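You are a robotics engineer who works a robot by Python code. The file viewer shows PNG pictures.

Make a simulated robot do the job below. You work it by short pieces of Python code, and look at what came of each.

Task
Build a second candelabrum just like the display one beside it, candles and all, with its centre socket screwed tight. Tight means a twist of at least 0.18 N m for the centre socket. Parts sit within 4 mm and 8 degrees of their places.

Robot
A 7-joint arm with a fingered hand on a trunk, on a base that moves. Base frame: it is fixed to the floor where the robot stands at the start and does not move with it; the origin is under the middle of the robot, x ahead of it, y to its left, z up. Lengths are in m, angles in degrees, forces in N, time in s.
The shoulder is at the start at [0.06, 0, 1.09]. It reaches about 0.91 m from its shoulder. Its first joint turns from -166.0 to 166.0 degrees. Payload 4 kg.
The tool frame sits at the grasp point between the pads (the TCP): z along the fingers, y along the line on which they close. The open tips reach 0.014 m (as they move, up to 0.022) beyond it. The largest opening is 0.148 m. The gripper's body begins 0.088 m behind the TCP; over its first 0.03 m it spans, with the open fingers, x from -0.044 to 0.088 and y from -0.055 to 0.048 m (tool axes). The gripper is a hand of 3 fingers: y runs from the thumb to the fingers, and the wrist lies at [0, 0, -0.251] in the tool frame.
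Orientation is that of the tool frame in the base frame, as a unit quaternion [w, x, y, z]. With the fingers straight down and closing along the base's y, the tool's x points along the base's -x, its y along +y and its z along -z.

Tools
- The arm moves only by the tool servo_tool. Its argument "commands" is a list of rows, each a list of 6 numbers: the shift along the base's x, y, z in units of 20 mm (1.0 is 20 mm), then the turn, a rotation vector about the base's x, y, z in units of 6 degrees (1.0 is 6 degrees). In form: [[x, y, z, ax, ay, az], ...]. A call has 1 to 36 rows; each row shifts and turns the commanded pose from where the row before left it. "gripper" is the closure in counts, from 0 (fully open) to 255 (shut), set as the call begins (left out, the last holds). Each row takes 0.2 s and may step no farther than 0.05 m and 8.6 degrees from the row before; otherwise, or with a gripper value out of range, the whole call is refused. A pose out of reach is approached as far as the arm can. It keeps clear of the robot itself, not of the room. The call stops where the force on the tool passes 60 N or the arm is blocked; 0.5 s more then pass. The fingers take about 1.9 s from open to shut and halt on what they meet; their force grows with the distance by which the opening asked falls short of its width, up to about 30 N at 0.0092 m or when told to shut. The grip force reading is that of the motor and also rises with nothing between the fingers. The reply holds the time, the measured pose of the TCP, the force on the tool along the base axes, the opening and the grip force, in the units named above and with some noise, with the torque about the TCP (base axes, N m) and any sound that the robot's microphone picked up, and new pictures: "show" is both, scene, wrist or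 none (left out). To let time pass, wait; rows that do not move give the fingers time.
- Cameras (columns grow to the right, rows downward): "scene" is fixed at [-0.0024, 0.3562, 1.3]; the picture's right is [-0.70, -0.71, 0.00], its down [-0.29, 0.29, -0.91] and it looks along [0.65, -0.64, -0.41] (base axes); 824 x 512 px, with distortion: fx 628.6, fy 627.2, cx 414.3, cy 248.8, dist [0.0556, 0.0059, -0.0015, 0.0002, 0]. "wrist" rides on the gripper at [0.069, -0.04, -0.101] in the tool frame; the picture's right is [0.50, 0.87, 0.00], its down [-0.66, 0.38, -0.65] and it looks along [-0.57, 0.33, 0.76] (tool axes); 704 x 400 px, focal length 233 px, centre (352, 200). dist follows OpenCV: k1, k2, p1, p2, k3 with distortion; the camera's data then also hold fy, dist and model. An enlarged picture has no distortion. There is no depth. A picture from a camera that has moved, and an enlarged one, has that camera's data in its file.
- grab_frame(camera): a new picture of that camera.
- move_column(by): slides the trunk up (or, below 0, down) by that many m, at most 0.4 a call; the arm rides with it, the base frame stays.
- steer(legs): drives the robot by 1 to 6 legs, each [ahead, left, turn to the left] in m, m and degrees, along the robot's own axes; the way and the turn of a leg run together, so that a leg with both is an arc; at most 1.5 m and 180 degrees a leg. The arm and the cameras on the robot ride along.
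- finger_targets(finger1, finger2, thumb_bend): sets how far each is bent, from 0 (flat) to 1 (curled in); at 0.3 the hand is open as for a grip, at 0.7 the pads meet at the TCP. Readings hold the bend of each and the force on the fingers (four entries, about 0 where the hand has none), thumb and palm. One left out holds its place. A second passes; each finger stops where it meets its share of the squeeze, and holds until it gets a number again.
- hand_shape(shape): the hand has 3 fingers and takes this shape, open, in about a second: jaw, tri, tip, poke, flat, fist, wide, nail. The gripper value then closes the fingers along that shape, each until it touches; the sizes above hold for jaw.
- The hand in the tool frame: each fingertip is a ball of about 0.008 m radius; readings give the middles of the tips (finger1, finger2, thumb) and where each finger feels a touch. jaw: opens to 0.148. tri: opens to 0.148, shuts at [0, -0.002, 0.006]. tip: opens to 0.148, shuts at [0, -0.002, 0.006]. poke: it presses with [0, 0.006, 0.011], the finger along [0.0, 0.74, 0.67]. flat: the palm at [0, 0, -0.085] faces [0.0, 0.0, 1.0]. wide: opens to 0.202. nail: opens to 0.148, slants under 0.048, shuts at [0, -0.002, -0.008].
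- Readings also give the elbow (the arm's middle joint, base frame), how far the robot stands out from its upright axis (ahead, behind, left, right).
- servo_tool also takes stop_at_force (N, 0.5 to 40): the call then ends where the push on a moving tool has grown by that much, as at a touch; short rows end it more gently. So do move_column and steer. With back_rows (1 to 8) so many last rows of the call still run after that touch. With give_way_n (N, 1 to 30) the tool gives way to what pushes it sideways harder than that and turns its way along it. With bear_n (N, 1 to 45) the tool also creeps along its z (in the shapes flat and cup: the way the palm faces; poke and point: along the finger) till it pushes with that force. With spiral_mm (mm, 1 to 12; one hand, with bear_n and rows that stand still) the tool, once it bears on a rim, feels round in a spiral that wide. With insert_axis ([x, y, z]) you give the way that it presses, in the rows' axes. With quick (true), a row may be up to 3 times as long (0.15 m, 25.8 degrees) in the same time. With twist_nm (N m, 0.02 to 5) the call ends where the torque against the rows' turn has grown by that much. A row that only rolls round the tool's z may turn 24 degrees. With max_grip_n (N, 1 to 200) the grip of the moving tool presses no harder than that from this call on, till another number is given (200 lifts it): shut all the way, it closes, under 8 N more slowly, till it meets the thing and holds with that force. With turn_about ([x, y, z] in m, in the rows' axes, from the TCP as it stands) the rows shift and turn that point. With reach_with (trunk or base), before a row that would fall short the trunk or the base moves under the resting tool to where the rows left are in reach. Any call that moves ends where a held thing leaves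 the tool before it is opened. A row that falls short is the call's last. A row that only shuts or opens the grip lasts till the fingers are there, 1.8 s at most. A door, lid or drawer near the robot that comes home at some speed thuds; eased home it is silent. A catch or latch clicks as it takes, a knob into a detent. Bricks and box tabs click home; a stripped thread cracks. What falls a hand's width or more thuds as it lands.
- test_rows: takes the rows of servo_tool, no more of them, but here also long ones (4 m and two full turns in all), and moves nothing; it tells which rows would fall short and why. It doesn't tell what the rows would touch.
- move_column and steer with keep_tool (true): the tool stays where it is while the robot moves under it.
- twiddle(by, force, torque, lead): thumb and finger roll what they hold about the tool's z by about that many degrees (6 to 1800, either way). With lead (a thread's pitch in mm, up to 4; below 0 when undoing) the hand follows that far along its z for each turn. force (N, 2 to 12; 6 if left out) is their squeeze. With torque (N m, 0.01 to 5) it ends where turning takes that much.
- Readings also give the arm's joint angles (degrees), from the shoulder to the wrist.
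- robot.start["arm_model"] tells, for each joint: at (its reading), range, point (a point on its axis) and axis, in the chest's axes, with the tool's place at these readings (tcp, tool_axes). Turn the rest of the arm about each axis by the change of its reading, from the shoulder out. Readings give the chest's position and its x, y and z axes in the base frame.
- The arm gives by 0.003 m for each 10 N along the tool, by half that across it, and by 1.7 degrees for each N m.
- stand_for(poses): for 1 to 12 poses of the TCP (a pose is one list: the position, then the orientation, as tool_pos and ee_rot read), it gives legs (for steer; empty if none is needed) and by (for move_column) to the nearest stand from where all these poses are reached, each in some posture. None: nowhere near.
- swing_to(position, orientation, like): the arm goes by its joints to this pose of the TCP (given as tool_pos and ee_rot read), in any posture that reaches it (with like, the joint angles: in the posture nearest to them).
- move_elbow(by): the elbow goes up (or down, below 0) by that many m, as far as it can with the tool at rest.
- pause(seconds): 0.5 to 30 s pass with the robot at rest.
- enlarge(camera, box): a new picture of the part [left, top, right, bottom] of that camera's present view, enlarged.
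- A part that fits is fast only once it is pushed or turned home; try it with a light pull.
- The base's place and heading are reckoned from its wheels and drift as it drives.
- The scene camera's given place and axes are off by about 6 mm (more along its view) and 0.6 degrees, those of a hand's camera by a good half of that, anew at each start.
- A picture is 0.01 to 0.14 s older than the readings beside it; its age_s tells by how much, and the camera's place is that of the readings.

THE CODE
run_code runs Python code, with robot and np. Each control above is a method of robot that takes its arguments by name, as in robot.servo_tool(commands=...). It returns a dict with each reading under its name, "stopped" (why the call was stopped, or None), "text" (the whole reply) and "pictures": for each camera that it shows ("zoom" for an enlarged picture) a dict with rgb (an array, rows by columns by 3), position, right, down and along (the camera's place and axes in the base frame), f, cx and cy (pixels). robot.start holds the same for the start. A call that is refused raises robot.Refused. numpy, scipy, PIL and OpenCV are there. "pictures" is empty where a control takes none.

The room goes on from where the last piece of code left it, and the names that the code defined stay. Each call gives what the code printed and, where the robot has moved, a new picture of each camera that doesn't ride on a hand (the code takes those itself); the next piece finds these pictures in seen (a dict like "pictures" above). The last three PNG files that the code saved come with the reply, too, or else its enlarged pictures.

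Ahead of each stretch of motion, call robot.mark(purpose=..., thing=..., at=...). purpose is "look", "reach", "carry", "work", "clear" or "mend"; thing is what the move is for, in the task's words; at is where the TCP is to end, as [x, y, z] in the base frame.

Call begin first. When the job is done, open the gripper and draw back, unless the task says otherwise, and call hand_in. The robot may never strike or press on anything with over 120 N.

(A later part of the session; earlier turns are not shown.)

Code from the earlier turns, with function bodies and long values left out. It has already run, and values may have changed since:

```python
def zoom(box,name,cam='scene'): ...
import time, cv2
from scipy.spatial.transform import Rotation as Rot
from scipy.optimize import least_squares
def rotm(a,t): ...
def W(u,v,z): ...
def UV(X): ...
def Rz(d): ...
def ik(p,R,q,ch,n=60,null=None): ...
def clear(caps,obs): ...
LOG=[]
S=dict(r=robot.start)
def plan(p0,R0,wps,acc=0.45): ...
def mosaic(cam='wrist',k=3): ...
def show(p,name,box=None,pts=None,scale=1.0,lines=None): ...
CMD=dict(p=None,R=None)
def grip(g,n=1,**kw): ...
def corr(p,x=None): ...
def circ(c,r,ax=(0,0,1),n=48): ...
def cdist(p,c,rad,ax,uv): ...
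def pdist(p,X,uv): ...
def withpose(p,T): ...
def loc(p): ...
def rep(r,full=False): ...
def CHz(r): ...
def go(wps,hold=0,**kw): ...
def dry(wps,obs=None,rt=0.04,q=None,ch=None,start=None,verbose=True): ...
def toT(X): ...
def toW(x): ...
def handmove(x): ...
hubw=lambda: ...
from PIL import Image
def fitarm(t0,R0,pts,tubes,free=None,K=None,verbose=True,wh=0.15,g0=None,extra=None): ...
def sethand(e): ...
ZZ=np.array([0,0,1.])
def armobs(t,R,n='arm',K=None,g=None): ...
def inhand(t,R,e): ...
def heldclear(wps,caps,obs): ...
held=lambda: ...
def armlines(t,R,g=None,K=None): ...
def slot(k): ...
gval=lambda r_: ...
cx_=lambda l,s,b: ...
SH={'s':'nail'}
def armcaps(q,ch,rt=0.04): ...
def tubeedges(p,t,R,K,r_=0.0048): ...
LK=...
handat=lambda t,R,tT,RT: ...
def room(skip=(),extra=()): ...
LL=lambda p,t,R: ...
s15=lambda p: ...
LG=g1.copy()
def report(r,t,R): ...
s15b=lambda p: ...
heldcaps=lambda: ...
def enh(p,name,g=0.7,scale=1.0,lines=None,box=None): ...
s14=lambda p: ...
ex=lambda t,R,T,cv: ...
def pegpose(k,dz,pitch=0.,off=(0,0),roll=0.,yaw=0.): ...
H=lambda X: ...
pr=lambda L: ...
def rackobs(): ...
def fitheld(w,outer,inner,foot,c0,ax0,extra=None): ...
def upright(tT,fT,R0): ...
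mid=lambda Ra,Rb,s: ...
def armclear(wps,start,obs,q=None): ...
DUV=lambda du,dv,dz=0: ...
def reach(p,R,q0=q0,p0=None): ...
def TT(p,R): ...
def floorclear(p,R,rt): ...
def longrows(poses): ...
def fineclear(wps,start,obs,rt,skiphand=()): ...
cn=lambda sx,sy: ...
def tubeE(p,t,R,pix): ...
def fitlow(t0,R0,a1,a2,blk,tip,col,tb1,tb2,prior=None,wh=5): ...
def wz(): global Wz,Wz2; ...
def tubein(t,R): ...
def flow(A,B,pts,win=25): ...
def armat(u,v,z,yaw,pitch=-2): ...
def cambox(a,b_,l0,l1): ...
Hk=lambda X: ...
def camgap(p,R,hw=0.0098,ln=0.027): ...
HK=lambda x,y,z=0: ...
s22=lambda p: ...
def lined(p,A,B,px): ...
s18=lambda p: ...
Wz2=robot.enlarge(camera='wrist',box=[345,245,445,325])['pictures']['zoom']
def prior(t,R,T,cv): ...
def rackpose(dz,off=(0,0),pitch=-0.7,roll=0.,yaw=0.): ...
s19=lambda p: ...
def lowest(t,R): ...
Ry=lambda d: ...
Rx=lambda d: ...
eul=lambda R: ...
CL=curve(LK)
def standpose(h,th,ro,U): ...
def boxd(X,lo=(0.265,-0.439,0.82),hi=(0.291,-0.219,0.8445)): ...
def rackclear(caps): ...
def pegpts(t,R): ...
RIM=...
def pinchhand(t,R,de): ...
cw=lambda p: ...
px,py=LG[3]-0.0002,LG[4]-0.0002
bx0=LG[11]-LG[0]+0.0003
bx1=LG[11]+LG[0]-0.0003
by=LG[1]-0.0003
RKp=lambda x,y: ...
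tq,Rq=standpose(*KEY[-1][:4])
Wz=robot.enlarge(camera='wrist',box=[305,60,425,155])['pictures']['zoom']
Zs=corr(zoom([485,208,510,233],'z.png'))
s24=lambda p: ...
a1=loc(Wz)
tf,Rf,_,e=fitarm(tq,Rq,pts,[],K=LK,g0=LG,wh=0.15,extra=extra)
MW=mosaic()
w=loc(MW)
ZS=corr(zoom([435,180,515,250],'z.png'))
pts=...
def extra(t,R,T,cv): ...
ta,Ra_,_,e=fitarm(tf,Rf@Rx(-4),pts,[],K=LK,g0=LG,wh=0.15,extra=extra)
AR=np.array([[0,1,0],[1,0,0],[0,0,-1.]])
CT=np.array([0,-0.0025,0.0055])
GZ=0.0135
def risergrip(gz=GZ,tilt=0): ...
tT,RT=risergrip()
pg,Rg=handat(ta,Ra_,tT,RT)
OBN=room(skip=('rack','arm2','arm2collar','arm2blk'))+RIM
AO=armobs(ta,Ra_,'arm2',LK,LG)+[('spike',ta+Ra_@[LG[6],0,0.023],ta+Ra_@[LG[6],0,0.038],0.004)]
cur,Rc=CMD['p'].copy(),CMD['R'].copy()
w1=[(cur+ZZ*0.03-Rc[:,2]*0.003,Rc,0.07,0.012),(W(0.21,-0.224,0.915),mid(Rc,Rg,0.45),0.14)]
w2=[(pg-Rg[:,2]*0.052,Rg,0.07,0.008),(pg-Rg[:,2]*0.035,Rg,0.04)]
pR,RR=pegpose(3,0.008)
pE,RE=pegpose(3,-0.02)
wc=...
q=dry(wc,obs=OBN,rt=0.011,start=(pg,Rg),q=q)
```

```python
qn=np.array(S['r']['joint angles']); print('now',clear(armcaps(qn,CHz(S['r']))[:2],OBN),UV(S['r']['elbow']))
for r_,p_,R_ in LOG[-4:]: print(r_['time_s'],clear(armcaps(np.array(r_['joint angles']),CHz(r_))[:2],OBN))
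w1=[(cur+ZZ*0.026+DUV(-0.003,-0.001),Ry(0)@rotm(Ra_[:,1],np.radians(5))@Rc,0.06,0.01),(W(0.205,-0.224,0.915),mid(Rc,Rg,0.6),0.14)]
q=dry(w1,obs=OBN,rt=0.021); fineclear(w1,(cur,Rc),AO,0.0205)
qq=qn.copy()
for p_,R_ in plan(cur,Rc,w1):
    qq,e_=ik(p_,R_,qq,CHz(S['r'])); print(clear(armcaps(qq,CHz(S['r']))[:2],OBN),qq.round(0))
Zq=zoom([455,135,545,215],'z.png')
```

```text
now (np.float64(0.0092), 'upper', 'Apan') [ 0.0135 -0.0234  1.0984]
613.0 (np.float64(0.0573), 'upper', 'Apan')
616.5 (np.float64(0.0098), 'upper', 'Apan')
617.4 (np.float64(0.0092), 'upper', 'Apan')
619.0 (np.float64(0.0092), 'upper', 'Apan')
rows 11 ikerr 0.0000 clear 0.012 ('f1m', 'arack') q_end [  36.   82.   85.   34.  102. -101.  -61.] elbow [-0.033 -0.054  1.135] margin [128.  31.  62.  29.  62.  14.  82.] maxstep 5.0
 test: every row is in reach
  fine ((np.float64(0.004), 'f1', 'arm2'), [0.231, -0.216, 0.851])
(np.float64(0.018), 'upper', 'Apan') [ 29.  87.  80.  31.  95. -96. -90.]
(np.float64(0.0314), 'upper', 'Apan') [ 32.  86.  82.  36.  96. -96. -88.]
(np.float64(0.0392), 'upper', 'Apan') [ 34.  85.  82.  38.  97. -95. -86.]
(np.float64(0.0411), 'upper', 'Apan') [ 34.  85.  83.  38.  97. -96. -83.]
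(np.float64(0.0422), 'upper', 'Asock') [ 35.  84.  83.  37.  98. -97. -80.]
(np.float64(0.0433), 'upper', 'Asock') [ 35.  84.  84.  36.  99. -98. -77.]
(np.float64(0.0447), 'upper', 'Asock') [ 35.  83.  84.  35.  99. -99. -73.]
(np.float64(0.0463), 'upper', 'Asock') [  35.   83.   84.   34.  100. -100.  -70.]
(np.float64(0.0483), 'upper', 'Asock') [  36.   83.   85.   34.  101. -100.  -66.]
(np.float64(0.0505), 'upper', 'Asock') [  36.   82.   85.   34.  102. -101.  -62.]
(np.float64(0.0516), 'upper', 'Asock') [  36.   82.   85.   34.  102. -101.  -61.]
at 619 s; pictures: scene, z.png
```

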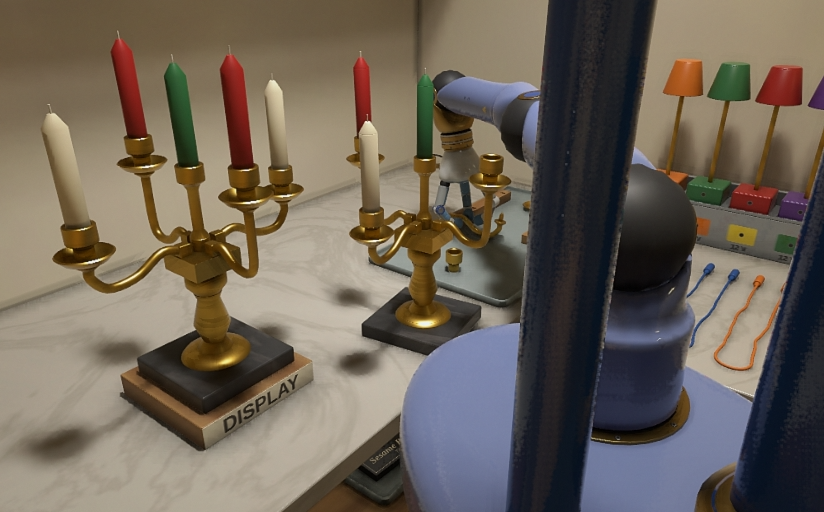

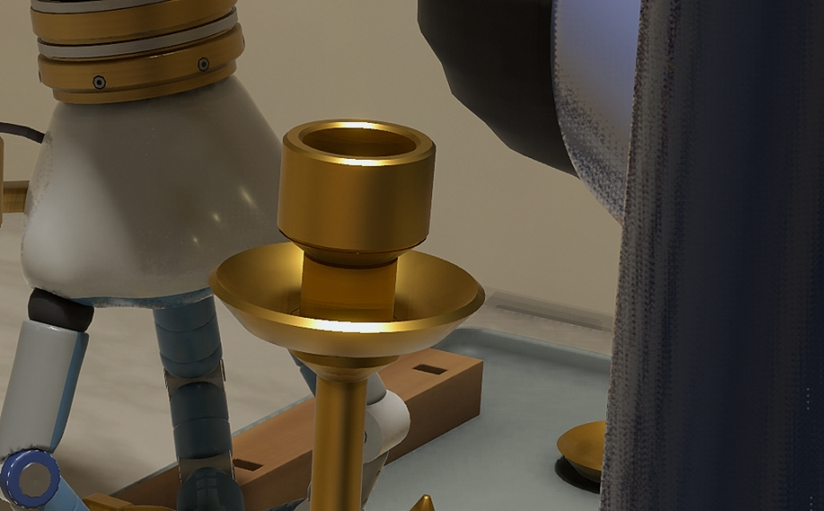

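```python
robot.mark(purpose='mend',thing='new grip on the last low arm, under its collar',at=[float(x) for x in pg])
r=go(w1)
r=rep(robot.hand_shape(shape='tip')); SH['s']='tip'
w2=[(pg-Rg[:,2]*0.052,Rg,0.08,0.008),(pg-Rg[:,2]*0.036,Rg,0.05)]
r=go(w2,gripper=gval(0.0235),max_grip_n=13)
MW=mosaic(); w=loc(MW); show(w,'m.png',box=[300,0,1500,900],scale=1.2,lines=LL(w,ta,Ra_)+[circ(toW(x),0.008,w['along']) for x in r['fingertips']])
ZS=corr(zoom([445,175,525,250],'z.png')); enh(ZS,'z.png',scale=1.4,lines=LL(ZS,ta,Ra_)+[circ(toW(x),0.008,ZS['along']) for x in r['fingertips']])
```

```text
t 621.7 stop  | uv [ 0.2076 -0.2219  0.918 ] F [0.1, 0.3, 0.3] T [0.03, 0.01, -0.02] gap 0.0248 grip 0.1 ff [0.0, 0.0, 0.0, 0.1] 
  q [36.2, 81.3, 84.5, 34.3, 102.2, -100.8, -60.7] tips [[0.0186, 0.0105, -0.0068], [-0.0179, 0.0092, -0.0075], [0.0003, -0.0209, -0.0082]] touch None
  cmd-meas mm [-2.6 -1.4 -3.5] deg [-1.08  0.07  0.55]
t 622.6 stop  | uv [ 0.2076 -0.2232  0.9189] F [0.0, 0.6, 0.3] T [0.01, 0.02, 0.01] gap 0.1388 grip 0.0 ff [0.0, 0.0, 0.1, 0.0] 
  q [36.0, 81.2, 84.5, 34.0, 102.1, -100.9, -60.9] tips [[0.0694, 0.0405, 0.0067], [-0.0692, 0.0404, 0.007], [0.0001, -0.0806, 0.0066]] touch None
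t 625.4 stop  | uv [ 0.171  -0.2351  0.8946] F [-0.7, 0.5, -0.4] T [-0.01, 0.01, -0.01] gap 0.0314 grip 0.2 ff [0.0, 0.0, 0.0, 0.1] 
  q [49.8, 84.3, 88.9, 50.4, 103.4, -95.1, -36.6] tips [[0.0205, 0.0123, 0.0052], [-0.0202, 0.012, 0.0061], [-0.0002, -0.0246, 0.0058]] touch None
  cmd-meas mm [-3.4  0.3 -1.9] deg [-0.79  0.44  0.9 ]
at 625 s; pictures: scene, m.png, z.png
```

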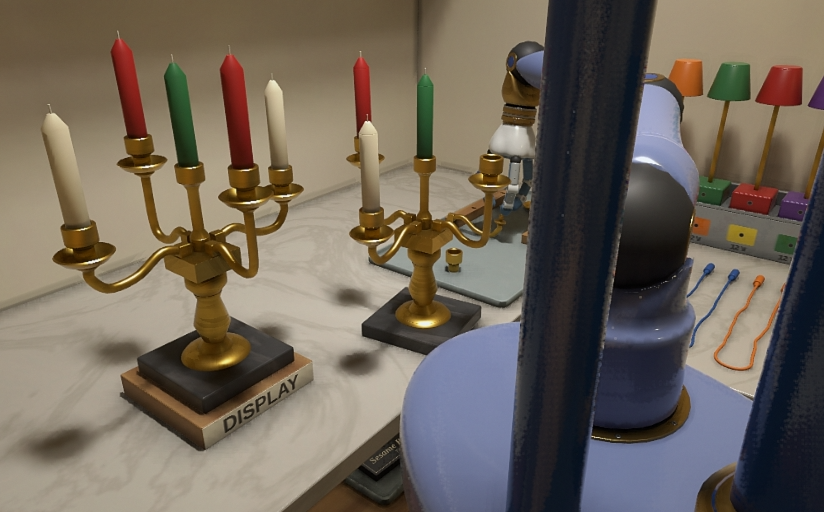

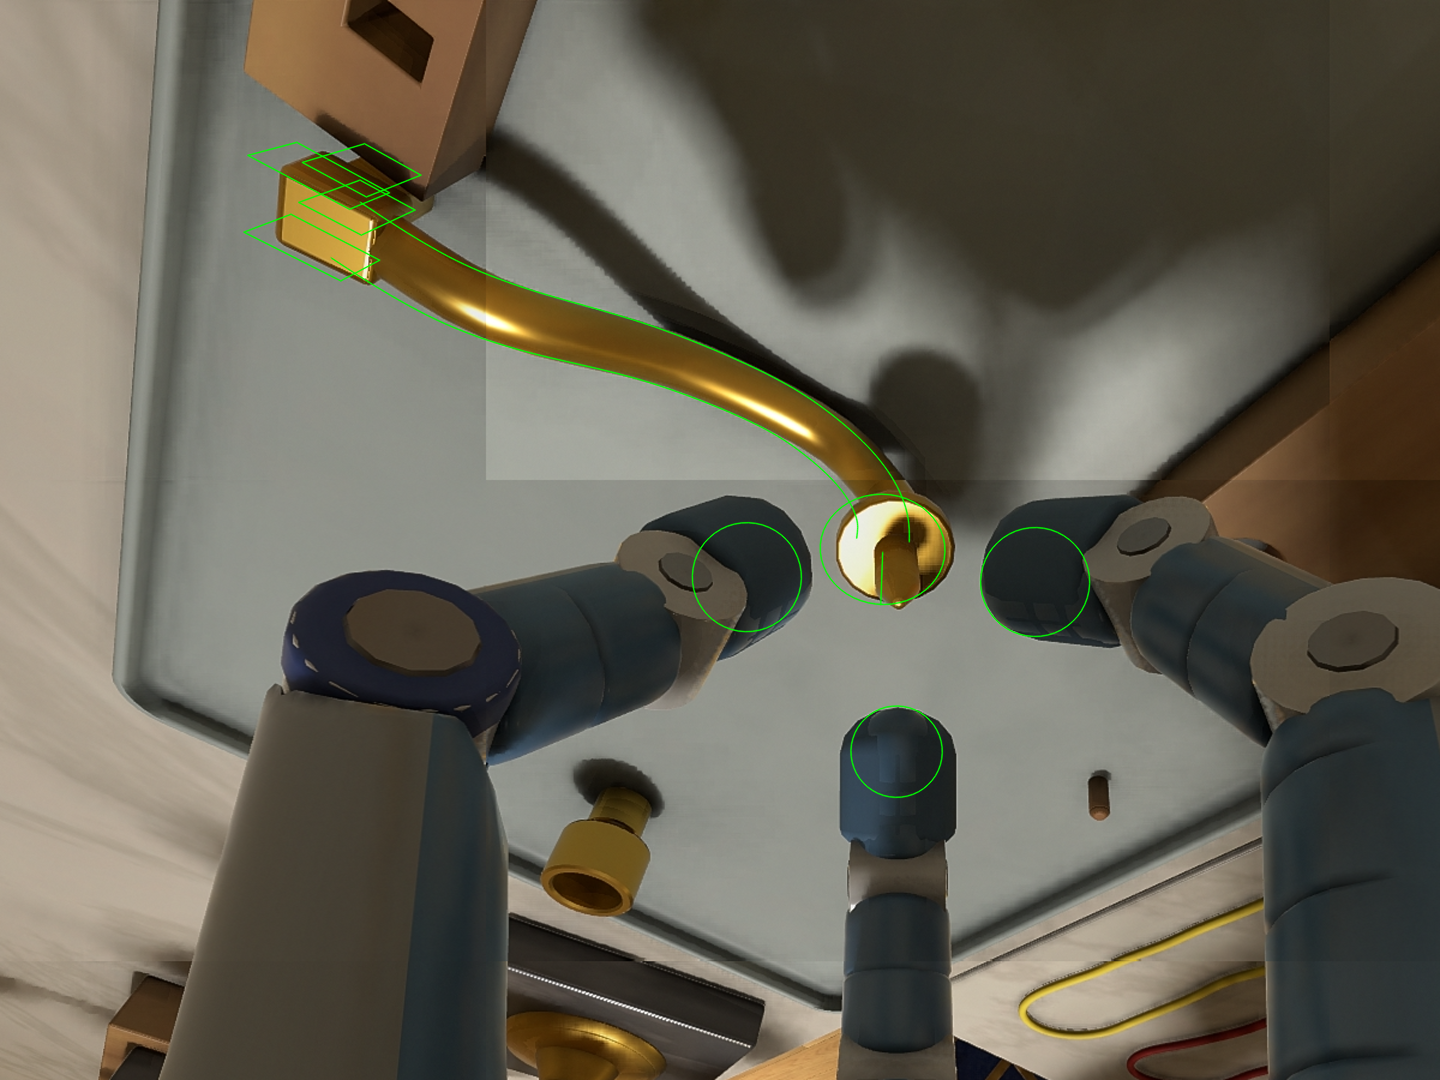

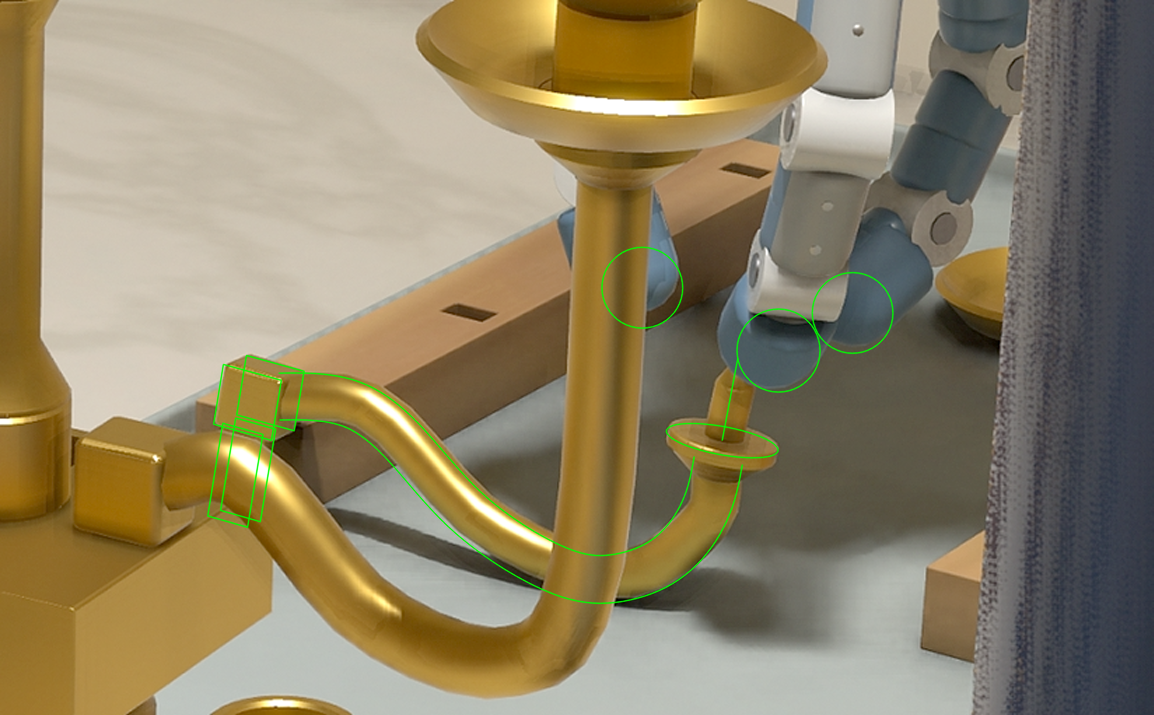

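```python
def wz(b1=[160,25,250,95],b2=[310,130,400,190]):
    global Wz,Wz2
    Wz=robot.enlarge(camera='wrist',box=b1)['pictures']['zoom']; Wz2=robot.enlarge(camera='wrist',box=b2)['pictures']['zoom']
    ims=[np.clip((p['rgb']/255.)**0.7*255,0,255).astype(np.uint8) for p in (Wz,Wz2)]
    Image.fromarray(np.vstack([cv2.resize(i,None,fx=1.5,fy=1.5,interpolation=cv2.INTER_CUBIC) for i in ims])).save('m.png')
wz()
```

```text
at 625 s; pictures: m.png
```

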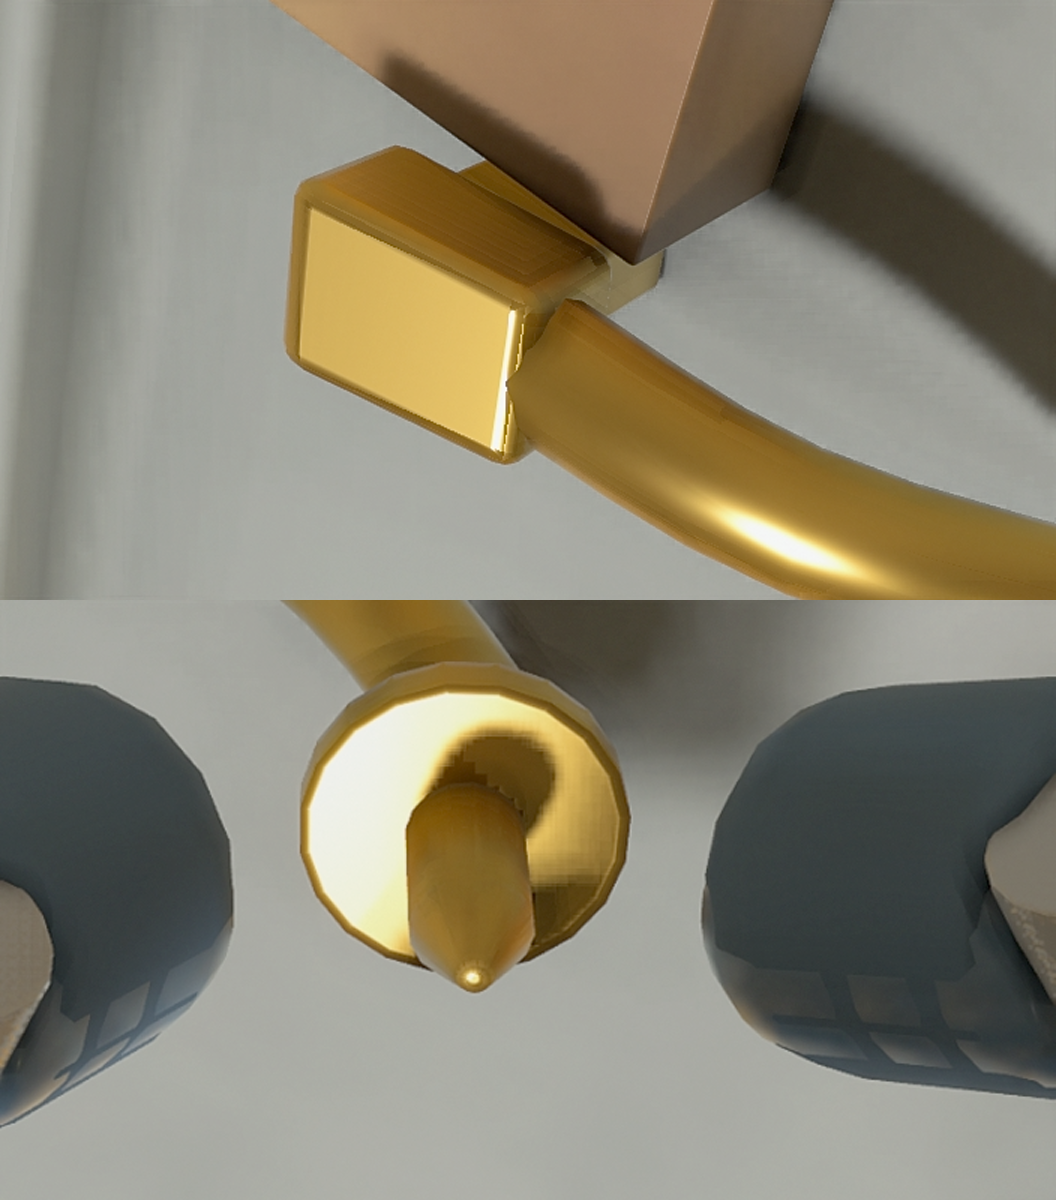

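```python
a1,a2=loc(Wz),loc(Wz2)
cg=lambda sx,sy:(lambda g:(g[11]+sx*(g[0]-0.0009),sy*(g[1]-0.0009),g[2]))
c12=lambda p:cx_(p,1.2,(300,0))
pts=[(a1,cg(-1,1),s15((307,207))),(a1,cg(1,1),s15((515,308))),(a1,cg(1,-1),s15((493,452))),(a1,cg(-1,-1),s15((300,357))),(a1,(px,-py,-LG[5]),s15((660,285))),(a2,lambda g:(g[6],0,g[7]),s15b((473,980)))]
def extra(t,R,T,cv):
    o=[cdist(cv(a2),t+R@[LG[6],0,LG[9]],0.0103,R[:,2],s15b([(307,818),(325,765),(365,715),(440,694),(520,702),(590,745),(620,815),(605,890),(570,935),(375,940),(325,885)]))]
    o.append(tubeE(cv(a1),t,R,s15([(650,365),(800,440),(1000,515),(600,487),(750,577)])))
    o.append(tubeE(cv(w),t,R,c12([(600,312),(700,345),(800,396),(870,455),(600,370),(700,405),(790,448)])))
    o.append(np.r_[(t-ta)*0.5,Rot.from_matrix(R@Ra_.T).as_rotvec()*0.05]); return np.concatenate(o)
tf,Rf,g_,e=fitarm(ta,Ra_,pts,[],K=LK,g0=LG,wh=0.1,extra=extra,free=[0,11]); print(eul(Rf))
tT_,RT_=inhand(tf,Rf,e); print('collar in tool',((tT_+RT_@[LG[6],0,LG[9]])*1000).round(1),'grip point',((tT_+RT_@[LG[6],0,GZ])*1000).round(1))
w2=withpose(MW,handmove(e)); show(w2,'m.png',box=[450,50,1250,650],scale=1.6,lines=tubeedges(w2,tf,Rf,LK)+armlines(tf,Rf,g_,LK)[1:])
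```

```text
arm [ 0.2725 -0.2119  0.8451] axes(uv)
 [[-0.989  0.14  -0.05 ]
 [-0.13  -0.977 -0.167]
 [-0.072 -0.159  0.985]] 
 hand err [2.4 0.5 1.9] [-0.38  0.04  0.2 ] g [  6.6   5.6  12.8   4.6   3.1  20.1 100.7  40.1   4.8  23.2  11.1   1.8] 
 res [ 0.3 -0.2 -0.1  0.2 -0.1 -0.  -0.1 -0.3 -0.5  1.  -0.4  0.   0.   0.   0.5  0.   0.   0.2  0.  -0.1  0.  -0.4 -0.4 -0.3  0.  -0.1 -0.2  0.3  0.   0.1 -0.4
 -1.   0.1  0.7  0.9 -0.  -0.  -0.   0.5 -0.1 -0.3]
[-172.5    4.2   -9.2]
in tool t [ 0.0001 -0.1007  0.0565] axes
 [[-0.009  1.     0.014]
 [ 1.     0.008  0.009]
 [ 0.009  0.014 -1.   ]] tilt in hand 1.0 tilt world 10.1 tips in arm [[0.1124, 0.0206, 0.0525], [0.1124, -0.0201, 0.0511], [0.0757, -0.0004, 0.0513]]
collar in tool [-0.4  0.2 34.1] grip point [-0.6  0.1 43.8]
at 625 s; pictures: m.png
```

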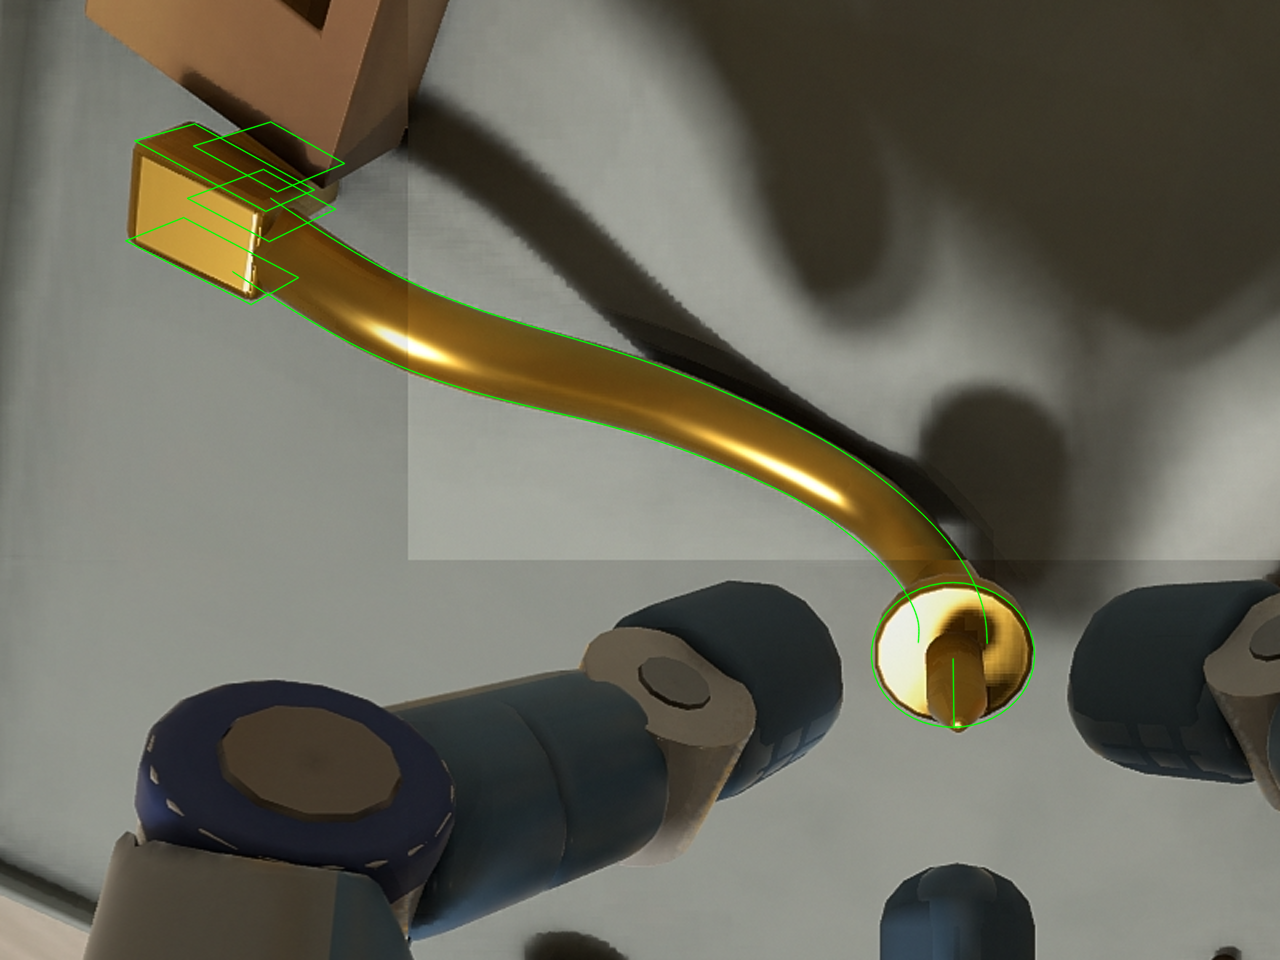

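```python
sethand(e); ta,Ra_=tf,Rf; CT=np.array([0,-0.002,0.0055]); tT,RT=risergrip(); pg,Rg=handat(ta,Ra_,tT,RT)
r=go([(pg-Rg[:,2]*0.024,Rg,0.05,0.004),(pg,Rg,0.04)],stop_at_force=3)
wz([150,50,250,120],[310,165,400,235])
ZS=corr(zoom([478,195,523,245],'z.png')); enh(ZS,'z.png',scale=1.4,lines=LL(ZS,ta,Ra_)+[circ(toW(x),0.008,ZS['along']) for x in r['fingertips']])
```

```text
t 627.4 stop  | uv [ 0.17   -0.2286  0.8565] F [1.0, -1.2, 0.6] T [0.07, 0.01, 0.01] gap 0.0317 grip 0.0 ff [0.0, 0.0, 0.0, 0.1] 
  q [51.4, 87.4, 87.4, 53.6, 102.7, -91.4, -35.0] tips [[0.0191, 0.012, 0.0057], [-0.0202, 0.012, 0.0061], [-0.0002, -0.0246, 0.0058]] touch None
  cmd-meas mm [-0.8  1.3 -0.2] deg [-0.78  0.35  0.65]
at 627 s; pictures: scene, m.png, z.png
```

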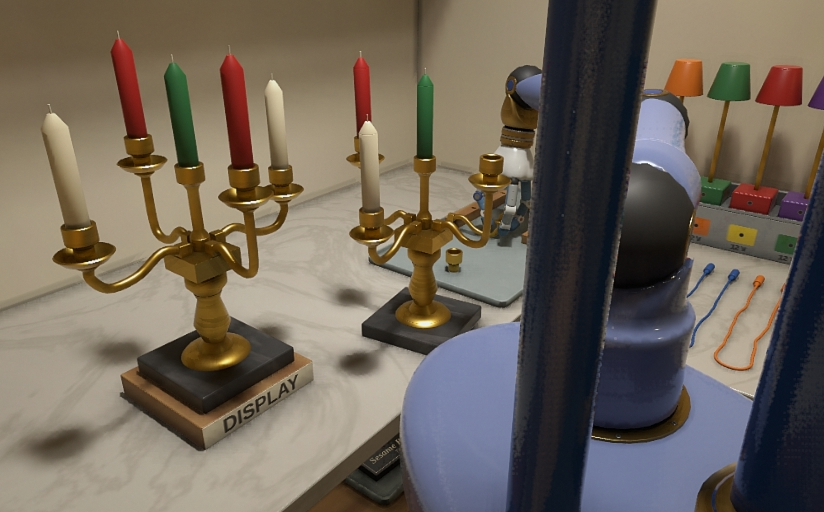

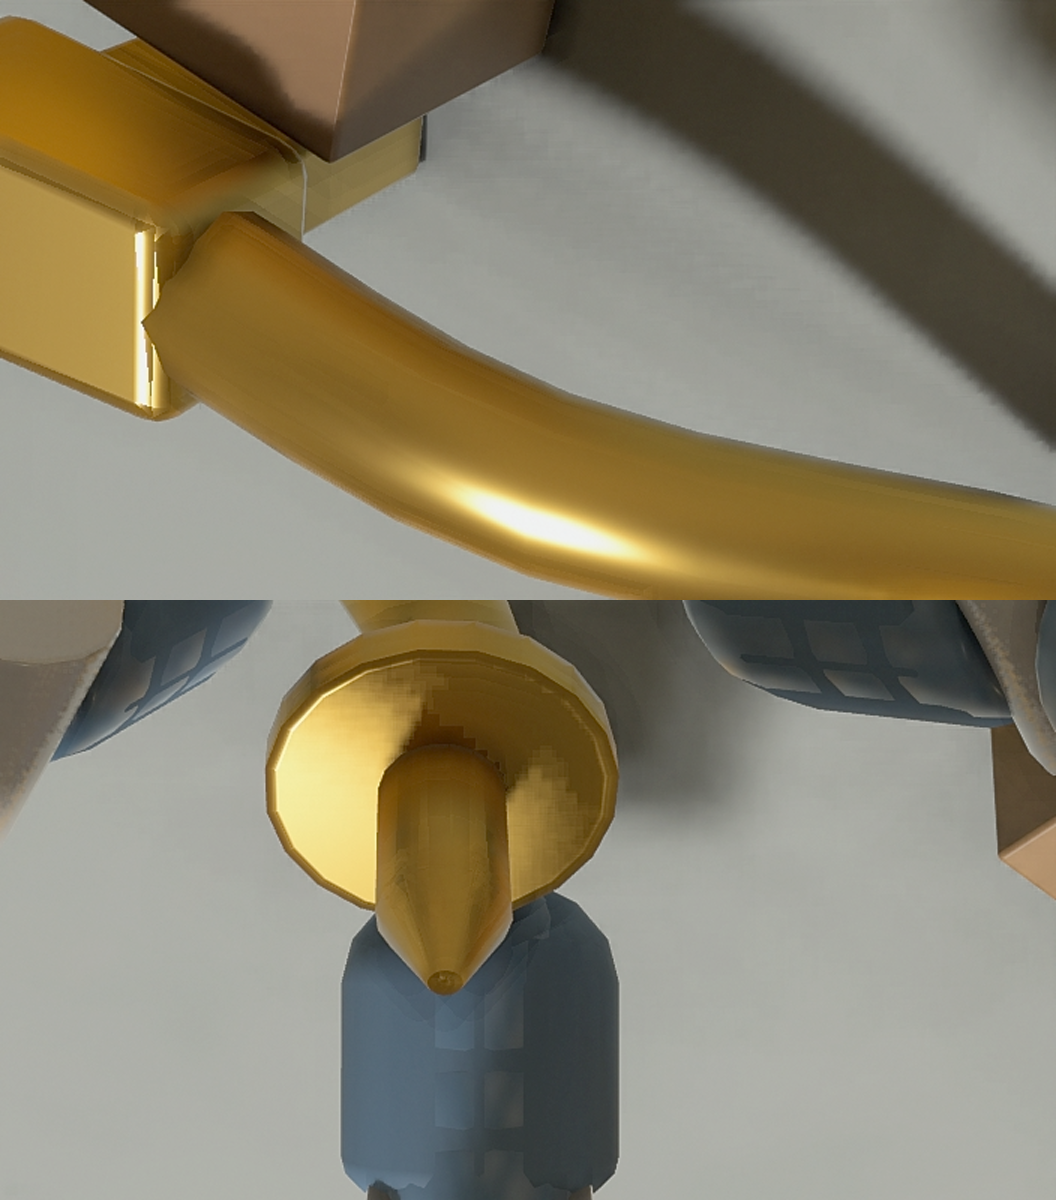

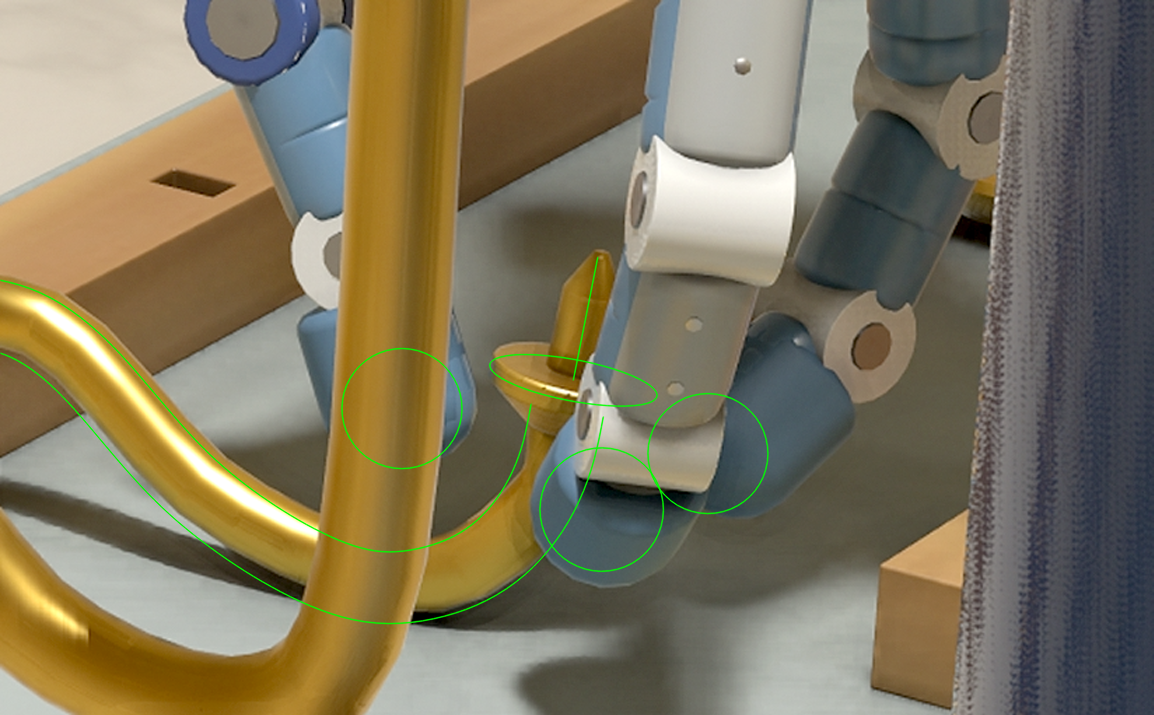

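```python
def fitcollar(a2,rim,tip,c0,ax):
    def f(x): return np.r_[cdist(a2,x,0.0103,ax,s15b(rim)),pdist(a2,x+ax*(LG[7]-LG[9]),s15b(tip))]*1000
    r_=least_squares(f,c0,x_scale=0.001); print('collar in tool',(toT(r_.x)*1000).round(1),'res',r_.fun.round(1)); return r_.x
a2=loc(Wz2)
c_=fitcollar(a2,[(276,775),(290,730),(325,690),(380,660),(450,651),(520,665),(575,697),(603,738),(612,785),(598,835),(560,880),(330,885),(290,835)],(445,983),ta+Ra_@[LG[6],0,LG[9]],Ra_[:,2])
print('wanted',((tT+RT@[LG[6],0,LG[9]])*1000).round(1))
```

```text
collar in tool [ 1.1 -2.3 -4.5] res [ 0.  -0.  -0.1  0.  -0.   0.   0.2  0.  -0.1 -0.2 -0.1  0.3  0.  -0.3 -0. ]
wanted [ 0.  -2.  -4.2]
at 627 s; pictures: none, as the robot has not moved
```

```python
r=grip(255,n=5,max_grip_n=13); report(r,ta,Ra_)
wz([105,30,225,120],[310,165,400,235])
ZS=corr(zoom([440,185,520,250],'z.png')); enh(ZS,'z.png',scale=1.4,lines=LL(ZS,ta,Ra_))
```

```text
t 629.5 stop  | uv [ 0.1702 -0.2287  0.8562] F [-0.05, -0.03, -0.15] T [0.0, 0.04, 0.01] gap 0.006 grip 13.3 ff [12.6, 12.1, 10.9, 0.1] 
  q [51.3, 87.4, 87.4, 53.5, 102.7, -91.5, -35.0] tips [[0.0101, 0.0045, 0.0066], [-0.0093, 0.0054, 0.0067], [0.0003, -0.0067, 0.0054]] touch [[0.0055, 0.0033, 0.0046], [-0.0053, 0.0041, 0.005], [0.0, -0.006, 0.0014]]
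tips in arm [[107.2, 10.1, 12.4], [108.1, -9.3, 12.3], [96.0, 0.3, 13.6]]
touch in arm [[106.0, 5.5, 14.4], [106.8, -5.3, 14.0], [96.7, 0.0, 17.6]]
touch - tip z [-2.0, -1.7, -4.0]
at 630 s; pictures: scene, m.png, z.png
```

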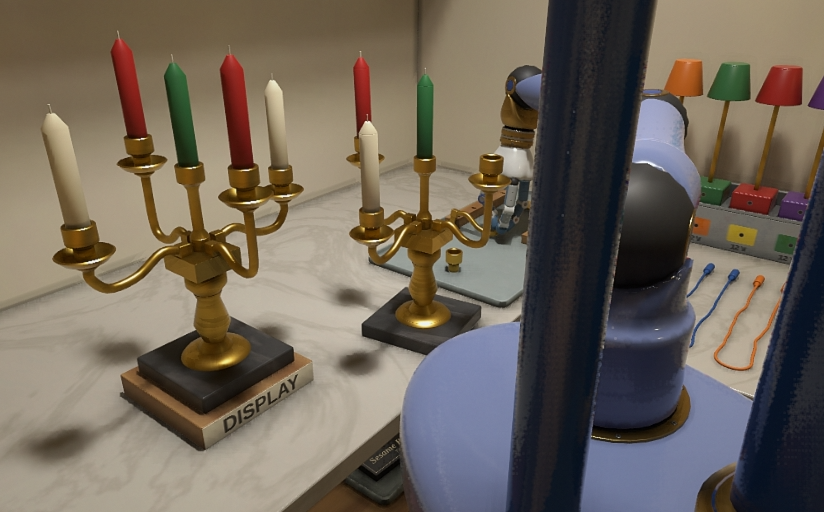

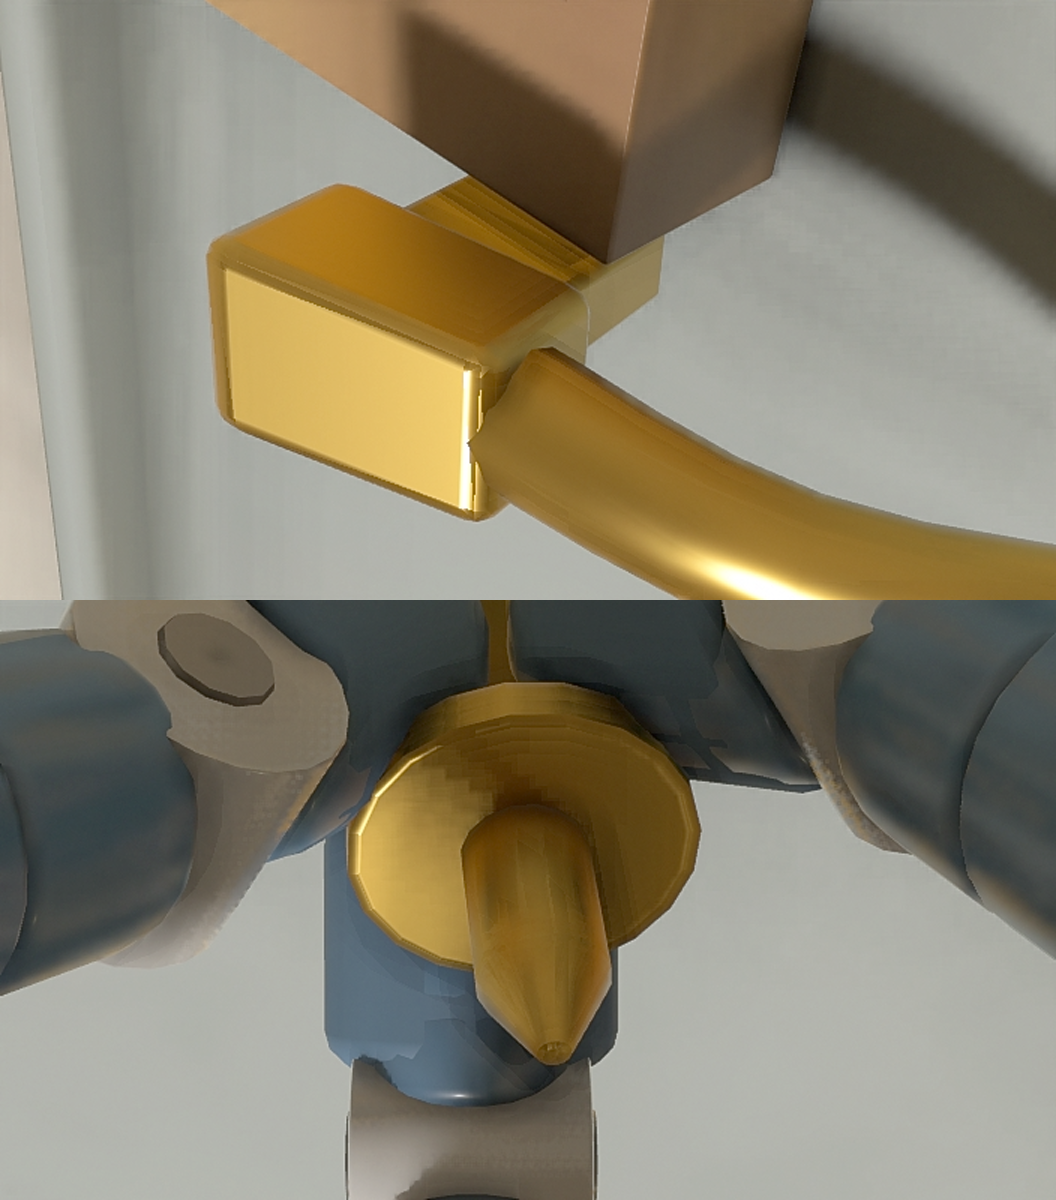

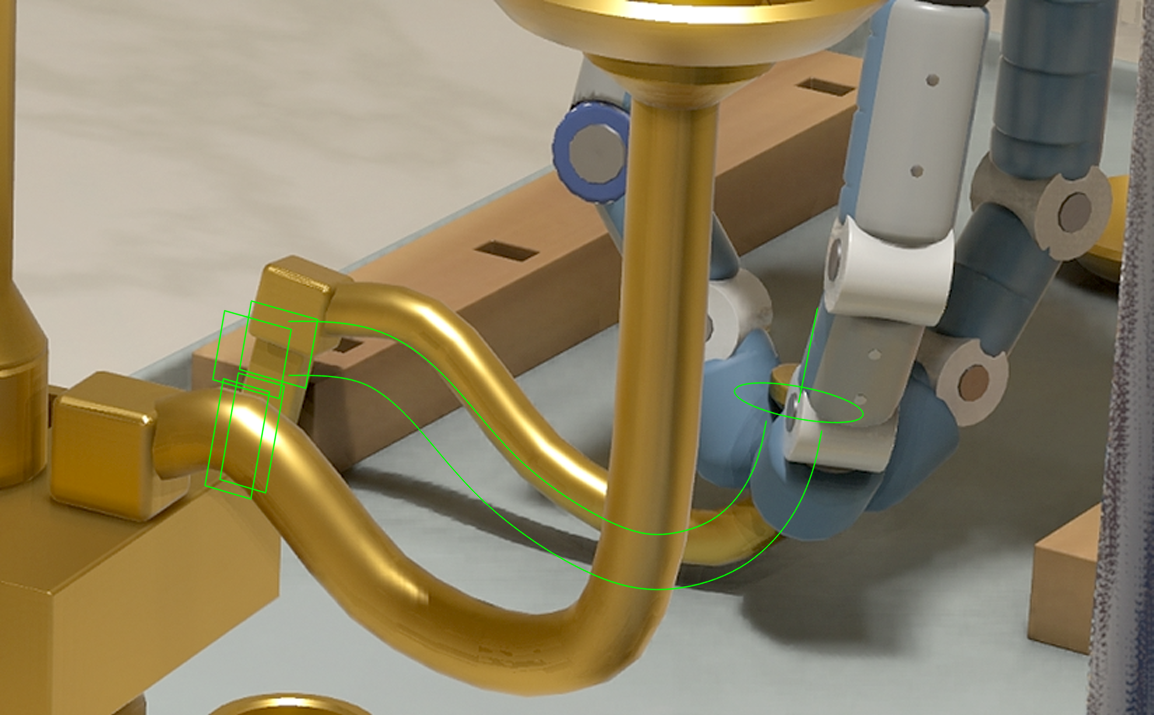

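```python
LG2=LG.copy(); LG2[11]=0.0015
def fitheldlow(blk,pegp,rim,tip,tb1=(),sp=(),wh=5,prior=None):
    a1,a2=loc(Wz),loc(Wz2); t0,R0=held()
    pts=[(a1,cg(*s),s15(p_)) for s,p_ in blk]+[(a1,(s[0]*px,s[1]*py,-LG[5]),s15(p_)) for s,p_ in pegp]+[(a2,lambda g:(g[6],0,g[7]),s15b(tip))]+list(sp)
    def extra(t,R,T,cv):
        o=[cdist(cv(a2),t+R@[LG[6],0,LG[9]],0.0103,R[:,2],s15b(rim))]
        if len(tb1): o.append(tubeE(cv(a1),t,R,s15(tb1))*0.6)
        if prior: o.append(np.atleast_1d(prior(t,R,T,cv)))
        return np.concatenate(o)
    t,R,g,e=fitarm(t0,R0,pts,[],K=LK,g0=LG2,wh=wh,extra=extra); print('arm euler',eul(R),'vs held',(R0.T@(t-t0)*1000).round(1),np.degrees(Rot.from_matrix(R0.T@R).as_rotvec()).round(1)); return t,R,e
tf,Rf,e=fitheldlow([((-1,1),(226,268)),((1,1),(463,370)),((1,-1),(461,508)),((-1,-1),(235,418))],[((1,-1),(659,293))],[(357,848),(367,800),(397,762),(445,732),(510,716),(580,719),(640,745),(680,785),(693,830),(680,880),(645,920),(430,952),(380,905)],(553,1051),tb1=[(650,408),(830,495),(1000,537),(600,560)],sp=[(ZS,cg(-1,-1),s14((264,266))),(ZS,cg(1,-1),s14((328,287))),(ZS,cg(1,1),s14((351,276))),(ZS,cg(-1,1),s14((291,256)))],wh=0.3)
tT,RT=inhand(tf,Rf,e); sethand(e); print('collar in tool',((tT+RT@[LG[6],0,LG[9]])*1000).round(1)); lowest(tf,Rf); print('peg-rack',min(boxd(x) for x in pegpts(tf,Rf)))
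pR,RR=pegpose(3,0.008); print(UV(pR),(Rz(-8.45)@RR).round(2))
```

```text
arm [ 0.2686 -0.2158  0.8536] axes(uv)
 [[-0.984  0.132 -0.118]
 [-0.113 -0.981 -0.155]
 [-0.136 -0.14   0.981]] 
 hand err [0.4 0.2 0.6] [-0.04 -0.07  0.04] g [  6.6   5.6  12.8   4.6   3.1  20.1 100.7  40.1   4.8  23.2  11.1   1.5] 
 res [-0.2 -0.1  0.1  0.2  0.1  0.1 -0.1 -0.1  0.   0.2 -0.5  0.1  0.8 -0.1 -0.4 -0.2 -0.5  0.2  0.1  0.2  0.1  0.1  0.1  0.1  0.   0.  -0.1 -0.  -0.  -0.  -0.
  0.4 -0.   0.2 -0.  -0.1  0.2]
arm euler [-173.5    7.8   -8.1] vs held [3.7 1.9 9.3] [ 1.2  3.8 -0.4]
in tool t [ 0.0022 -0.0985  0.0104] axes
 [[-0.007  1.    -0.019]
 [ 0.998  0.008  0.065]
 [ 0.065 -0.019 -0.998]] tilt in hand 3.9 tilt world 11.2 tips in arm [[0.1025, 0.0088, 0.0102], [0.1035, -0.0106, 0.0106], [0.0913, -0.0011, 0.0109]]
collar in tool [ 1.1  3.5 -6.3]
lowest: tube [ 0.1929 -0.2228  0.8266] x 0.0784 collar 0.8576 peg 0.8333
peg-rack 0.0011776566801294797
[ 0.1087 -0.0032  1.023 ] [[ 0.99  0.1  -0.01]
 [ 0.1  -0.99 -0.07]
 [-0.02  0.06 -1.  ]]
at 630 s; pictures: none, as the robot has not moved
```

```python
ts,Rs=slot(3); OBN=room(skip=('rack','arm2','arm2collar','arm2blk'))+RIM
cur,Rc=CMD['p'].copy(),CMD['R'].copy(); pH,RH=pegpose(3,0.022,off=(0.012,0))
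wc=[(cur+DUV(-0.003,0.006,0.028),Rc,0.06,0.012),(W(0.165,-0.16,0.99),mid(Rc,RH,0.45),0.17,0.05),(pH+DUV(0.008,-0.035,0.008),mid(Rc,RH,0.95),0.17,0.02),(pH,RH,0.08)]
q=dry(wc,obs=OBN,rt=0.011); heldclear(wc[1:],heldcaps(),[o for o in OBN if o[0]!='arack']); armclear(wc,(cur,Rc),OBN)
robot.mark(purpose='carry',thing='last low arm to the right slot of the hub',at=[float(x) for x in pegpose(3,-0.02)[0]])
```

```text
rows 22 ikerr 0.0000 clear 0.0288 ('f1', 'crack') q_end [  65.   72.  110.  110.  111. -103.  -75.] elbow [-0.191 -0.084  1.209] margin [99. 31. 37. 37. 53. 11. 95.] maxstep 4.0
 test: every row is in reach
 held clear (np.float64(0.0161), 'heldblk', 'ccol')
  arm links (np.float64(0.0714), 'wrist', 'Ccandle')
at 630 s; pictures: scene
```

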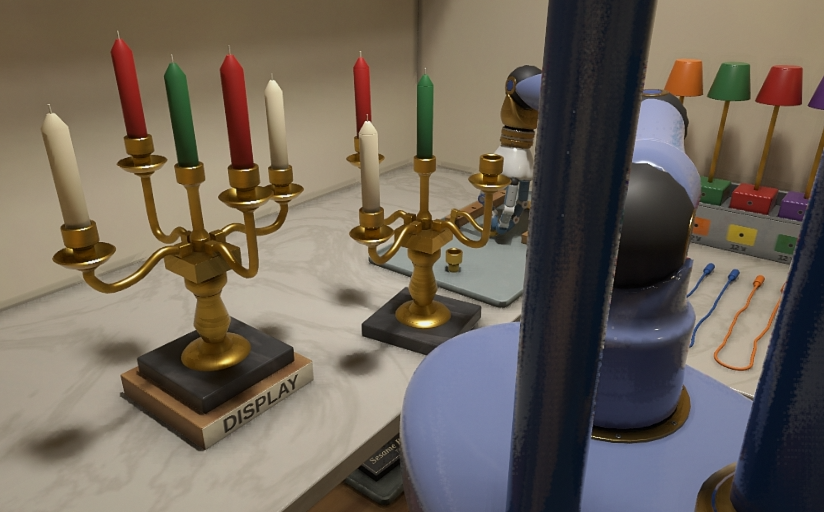

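```python
Wa,Wb=Wz,Wz2
r=go(wc[:2],stop_at_force=6) if False else go(wc[:2])
wz([105,30,225,120],[310,165,400,235])
fl=flow(Wa,Wz,[s15(p_) for p_ in ((226,268),(463,370),(461,508),(235,418))]); print(fl,flow(Wb,Wz2,[s15b((553,1051))]))
if np.abs(fl).max()<40 and min(r['finger forces'][i] for i in (0,1,4))>7:
    r=go(wc[2:],hold=1); wz([105,30,225,120],[310,165,400,235])
    print(flow(Wa,Wz,[s15(p_) for p_ in ((226,268),(463,370),(461,508),(235,418))]))
    ZS=corr(zoom([405,180,505,255],'z.png')); enh(ZS,'z.png',scale=1.5,lines=LL(ZS,*held())+hubw())
```

```text
t 632.3 stop  | uv [ 0.1662 -0.1604  0.9906] F [0.5, -0.4, -0.8] T [-0.04, 0.02, -0.01] gap 0.0063 grip 12.7 ff [13.1, 13.2, 9.8, 0.0] 
  q [54.9, 73.3, 92.2, 71.6, 108.8, -99.6, -58.3] tips [[0.0111, 0.0061, 0.0046], [-0.0094, 0.0052, 0.0069], [0.0003, -0.0067, 0.0054]] touch [[0.0048, 0.0043, 0.0051], [-0.0051, 0.0041, 0.0046], [-0.0011, -0.0049, 0.0009]]
  cmd-meas mm [-0.9  0.5  0.3] deg [-0.61  0.11  0.42]
[[ 9.1  8.8]
 [ 6.4  6.9]
 [ 6.3  7.5]
 [11.1 11. ]] [[ 0.1 41.4]]
t 635.0 stop  | uv [ 0.109  -0.0158  1.0377] F [-0.2, 0.3, -0.4] T [-0.02, -0.03, 0.05] gap 0.0063 grip 12.7 ff [13.6, 13.2, 8.9, 0.0] 
  q [67.4, 64.8, 105.5, 110.0, 114.8, -96.3, -78.2] tips [[0.0099, 0.0059, 0.0057], [-0.0091, 0.0054, 0.0055], [0.0003, -0.0067, 0.0054]] touch [[0.0045, 0.0056, 0.0047], [-0.0041, 0.0057, 0.0049], [0.0, -0.0041, 0.0009]]
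  cmd-meas mm [-0.   1.4 -0.6] deg [-0.54 -0.52  0.51]
[[-162.1 -146.3]
 [  10.9    9.9]
 [-463.3   22.8]
 [  61.2   51.1]]
at 635 s; pictures: scene, m.png, z.png
```

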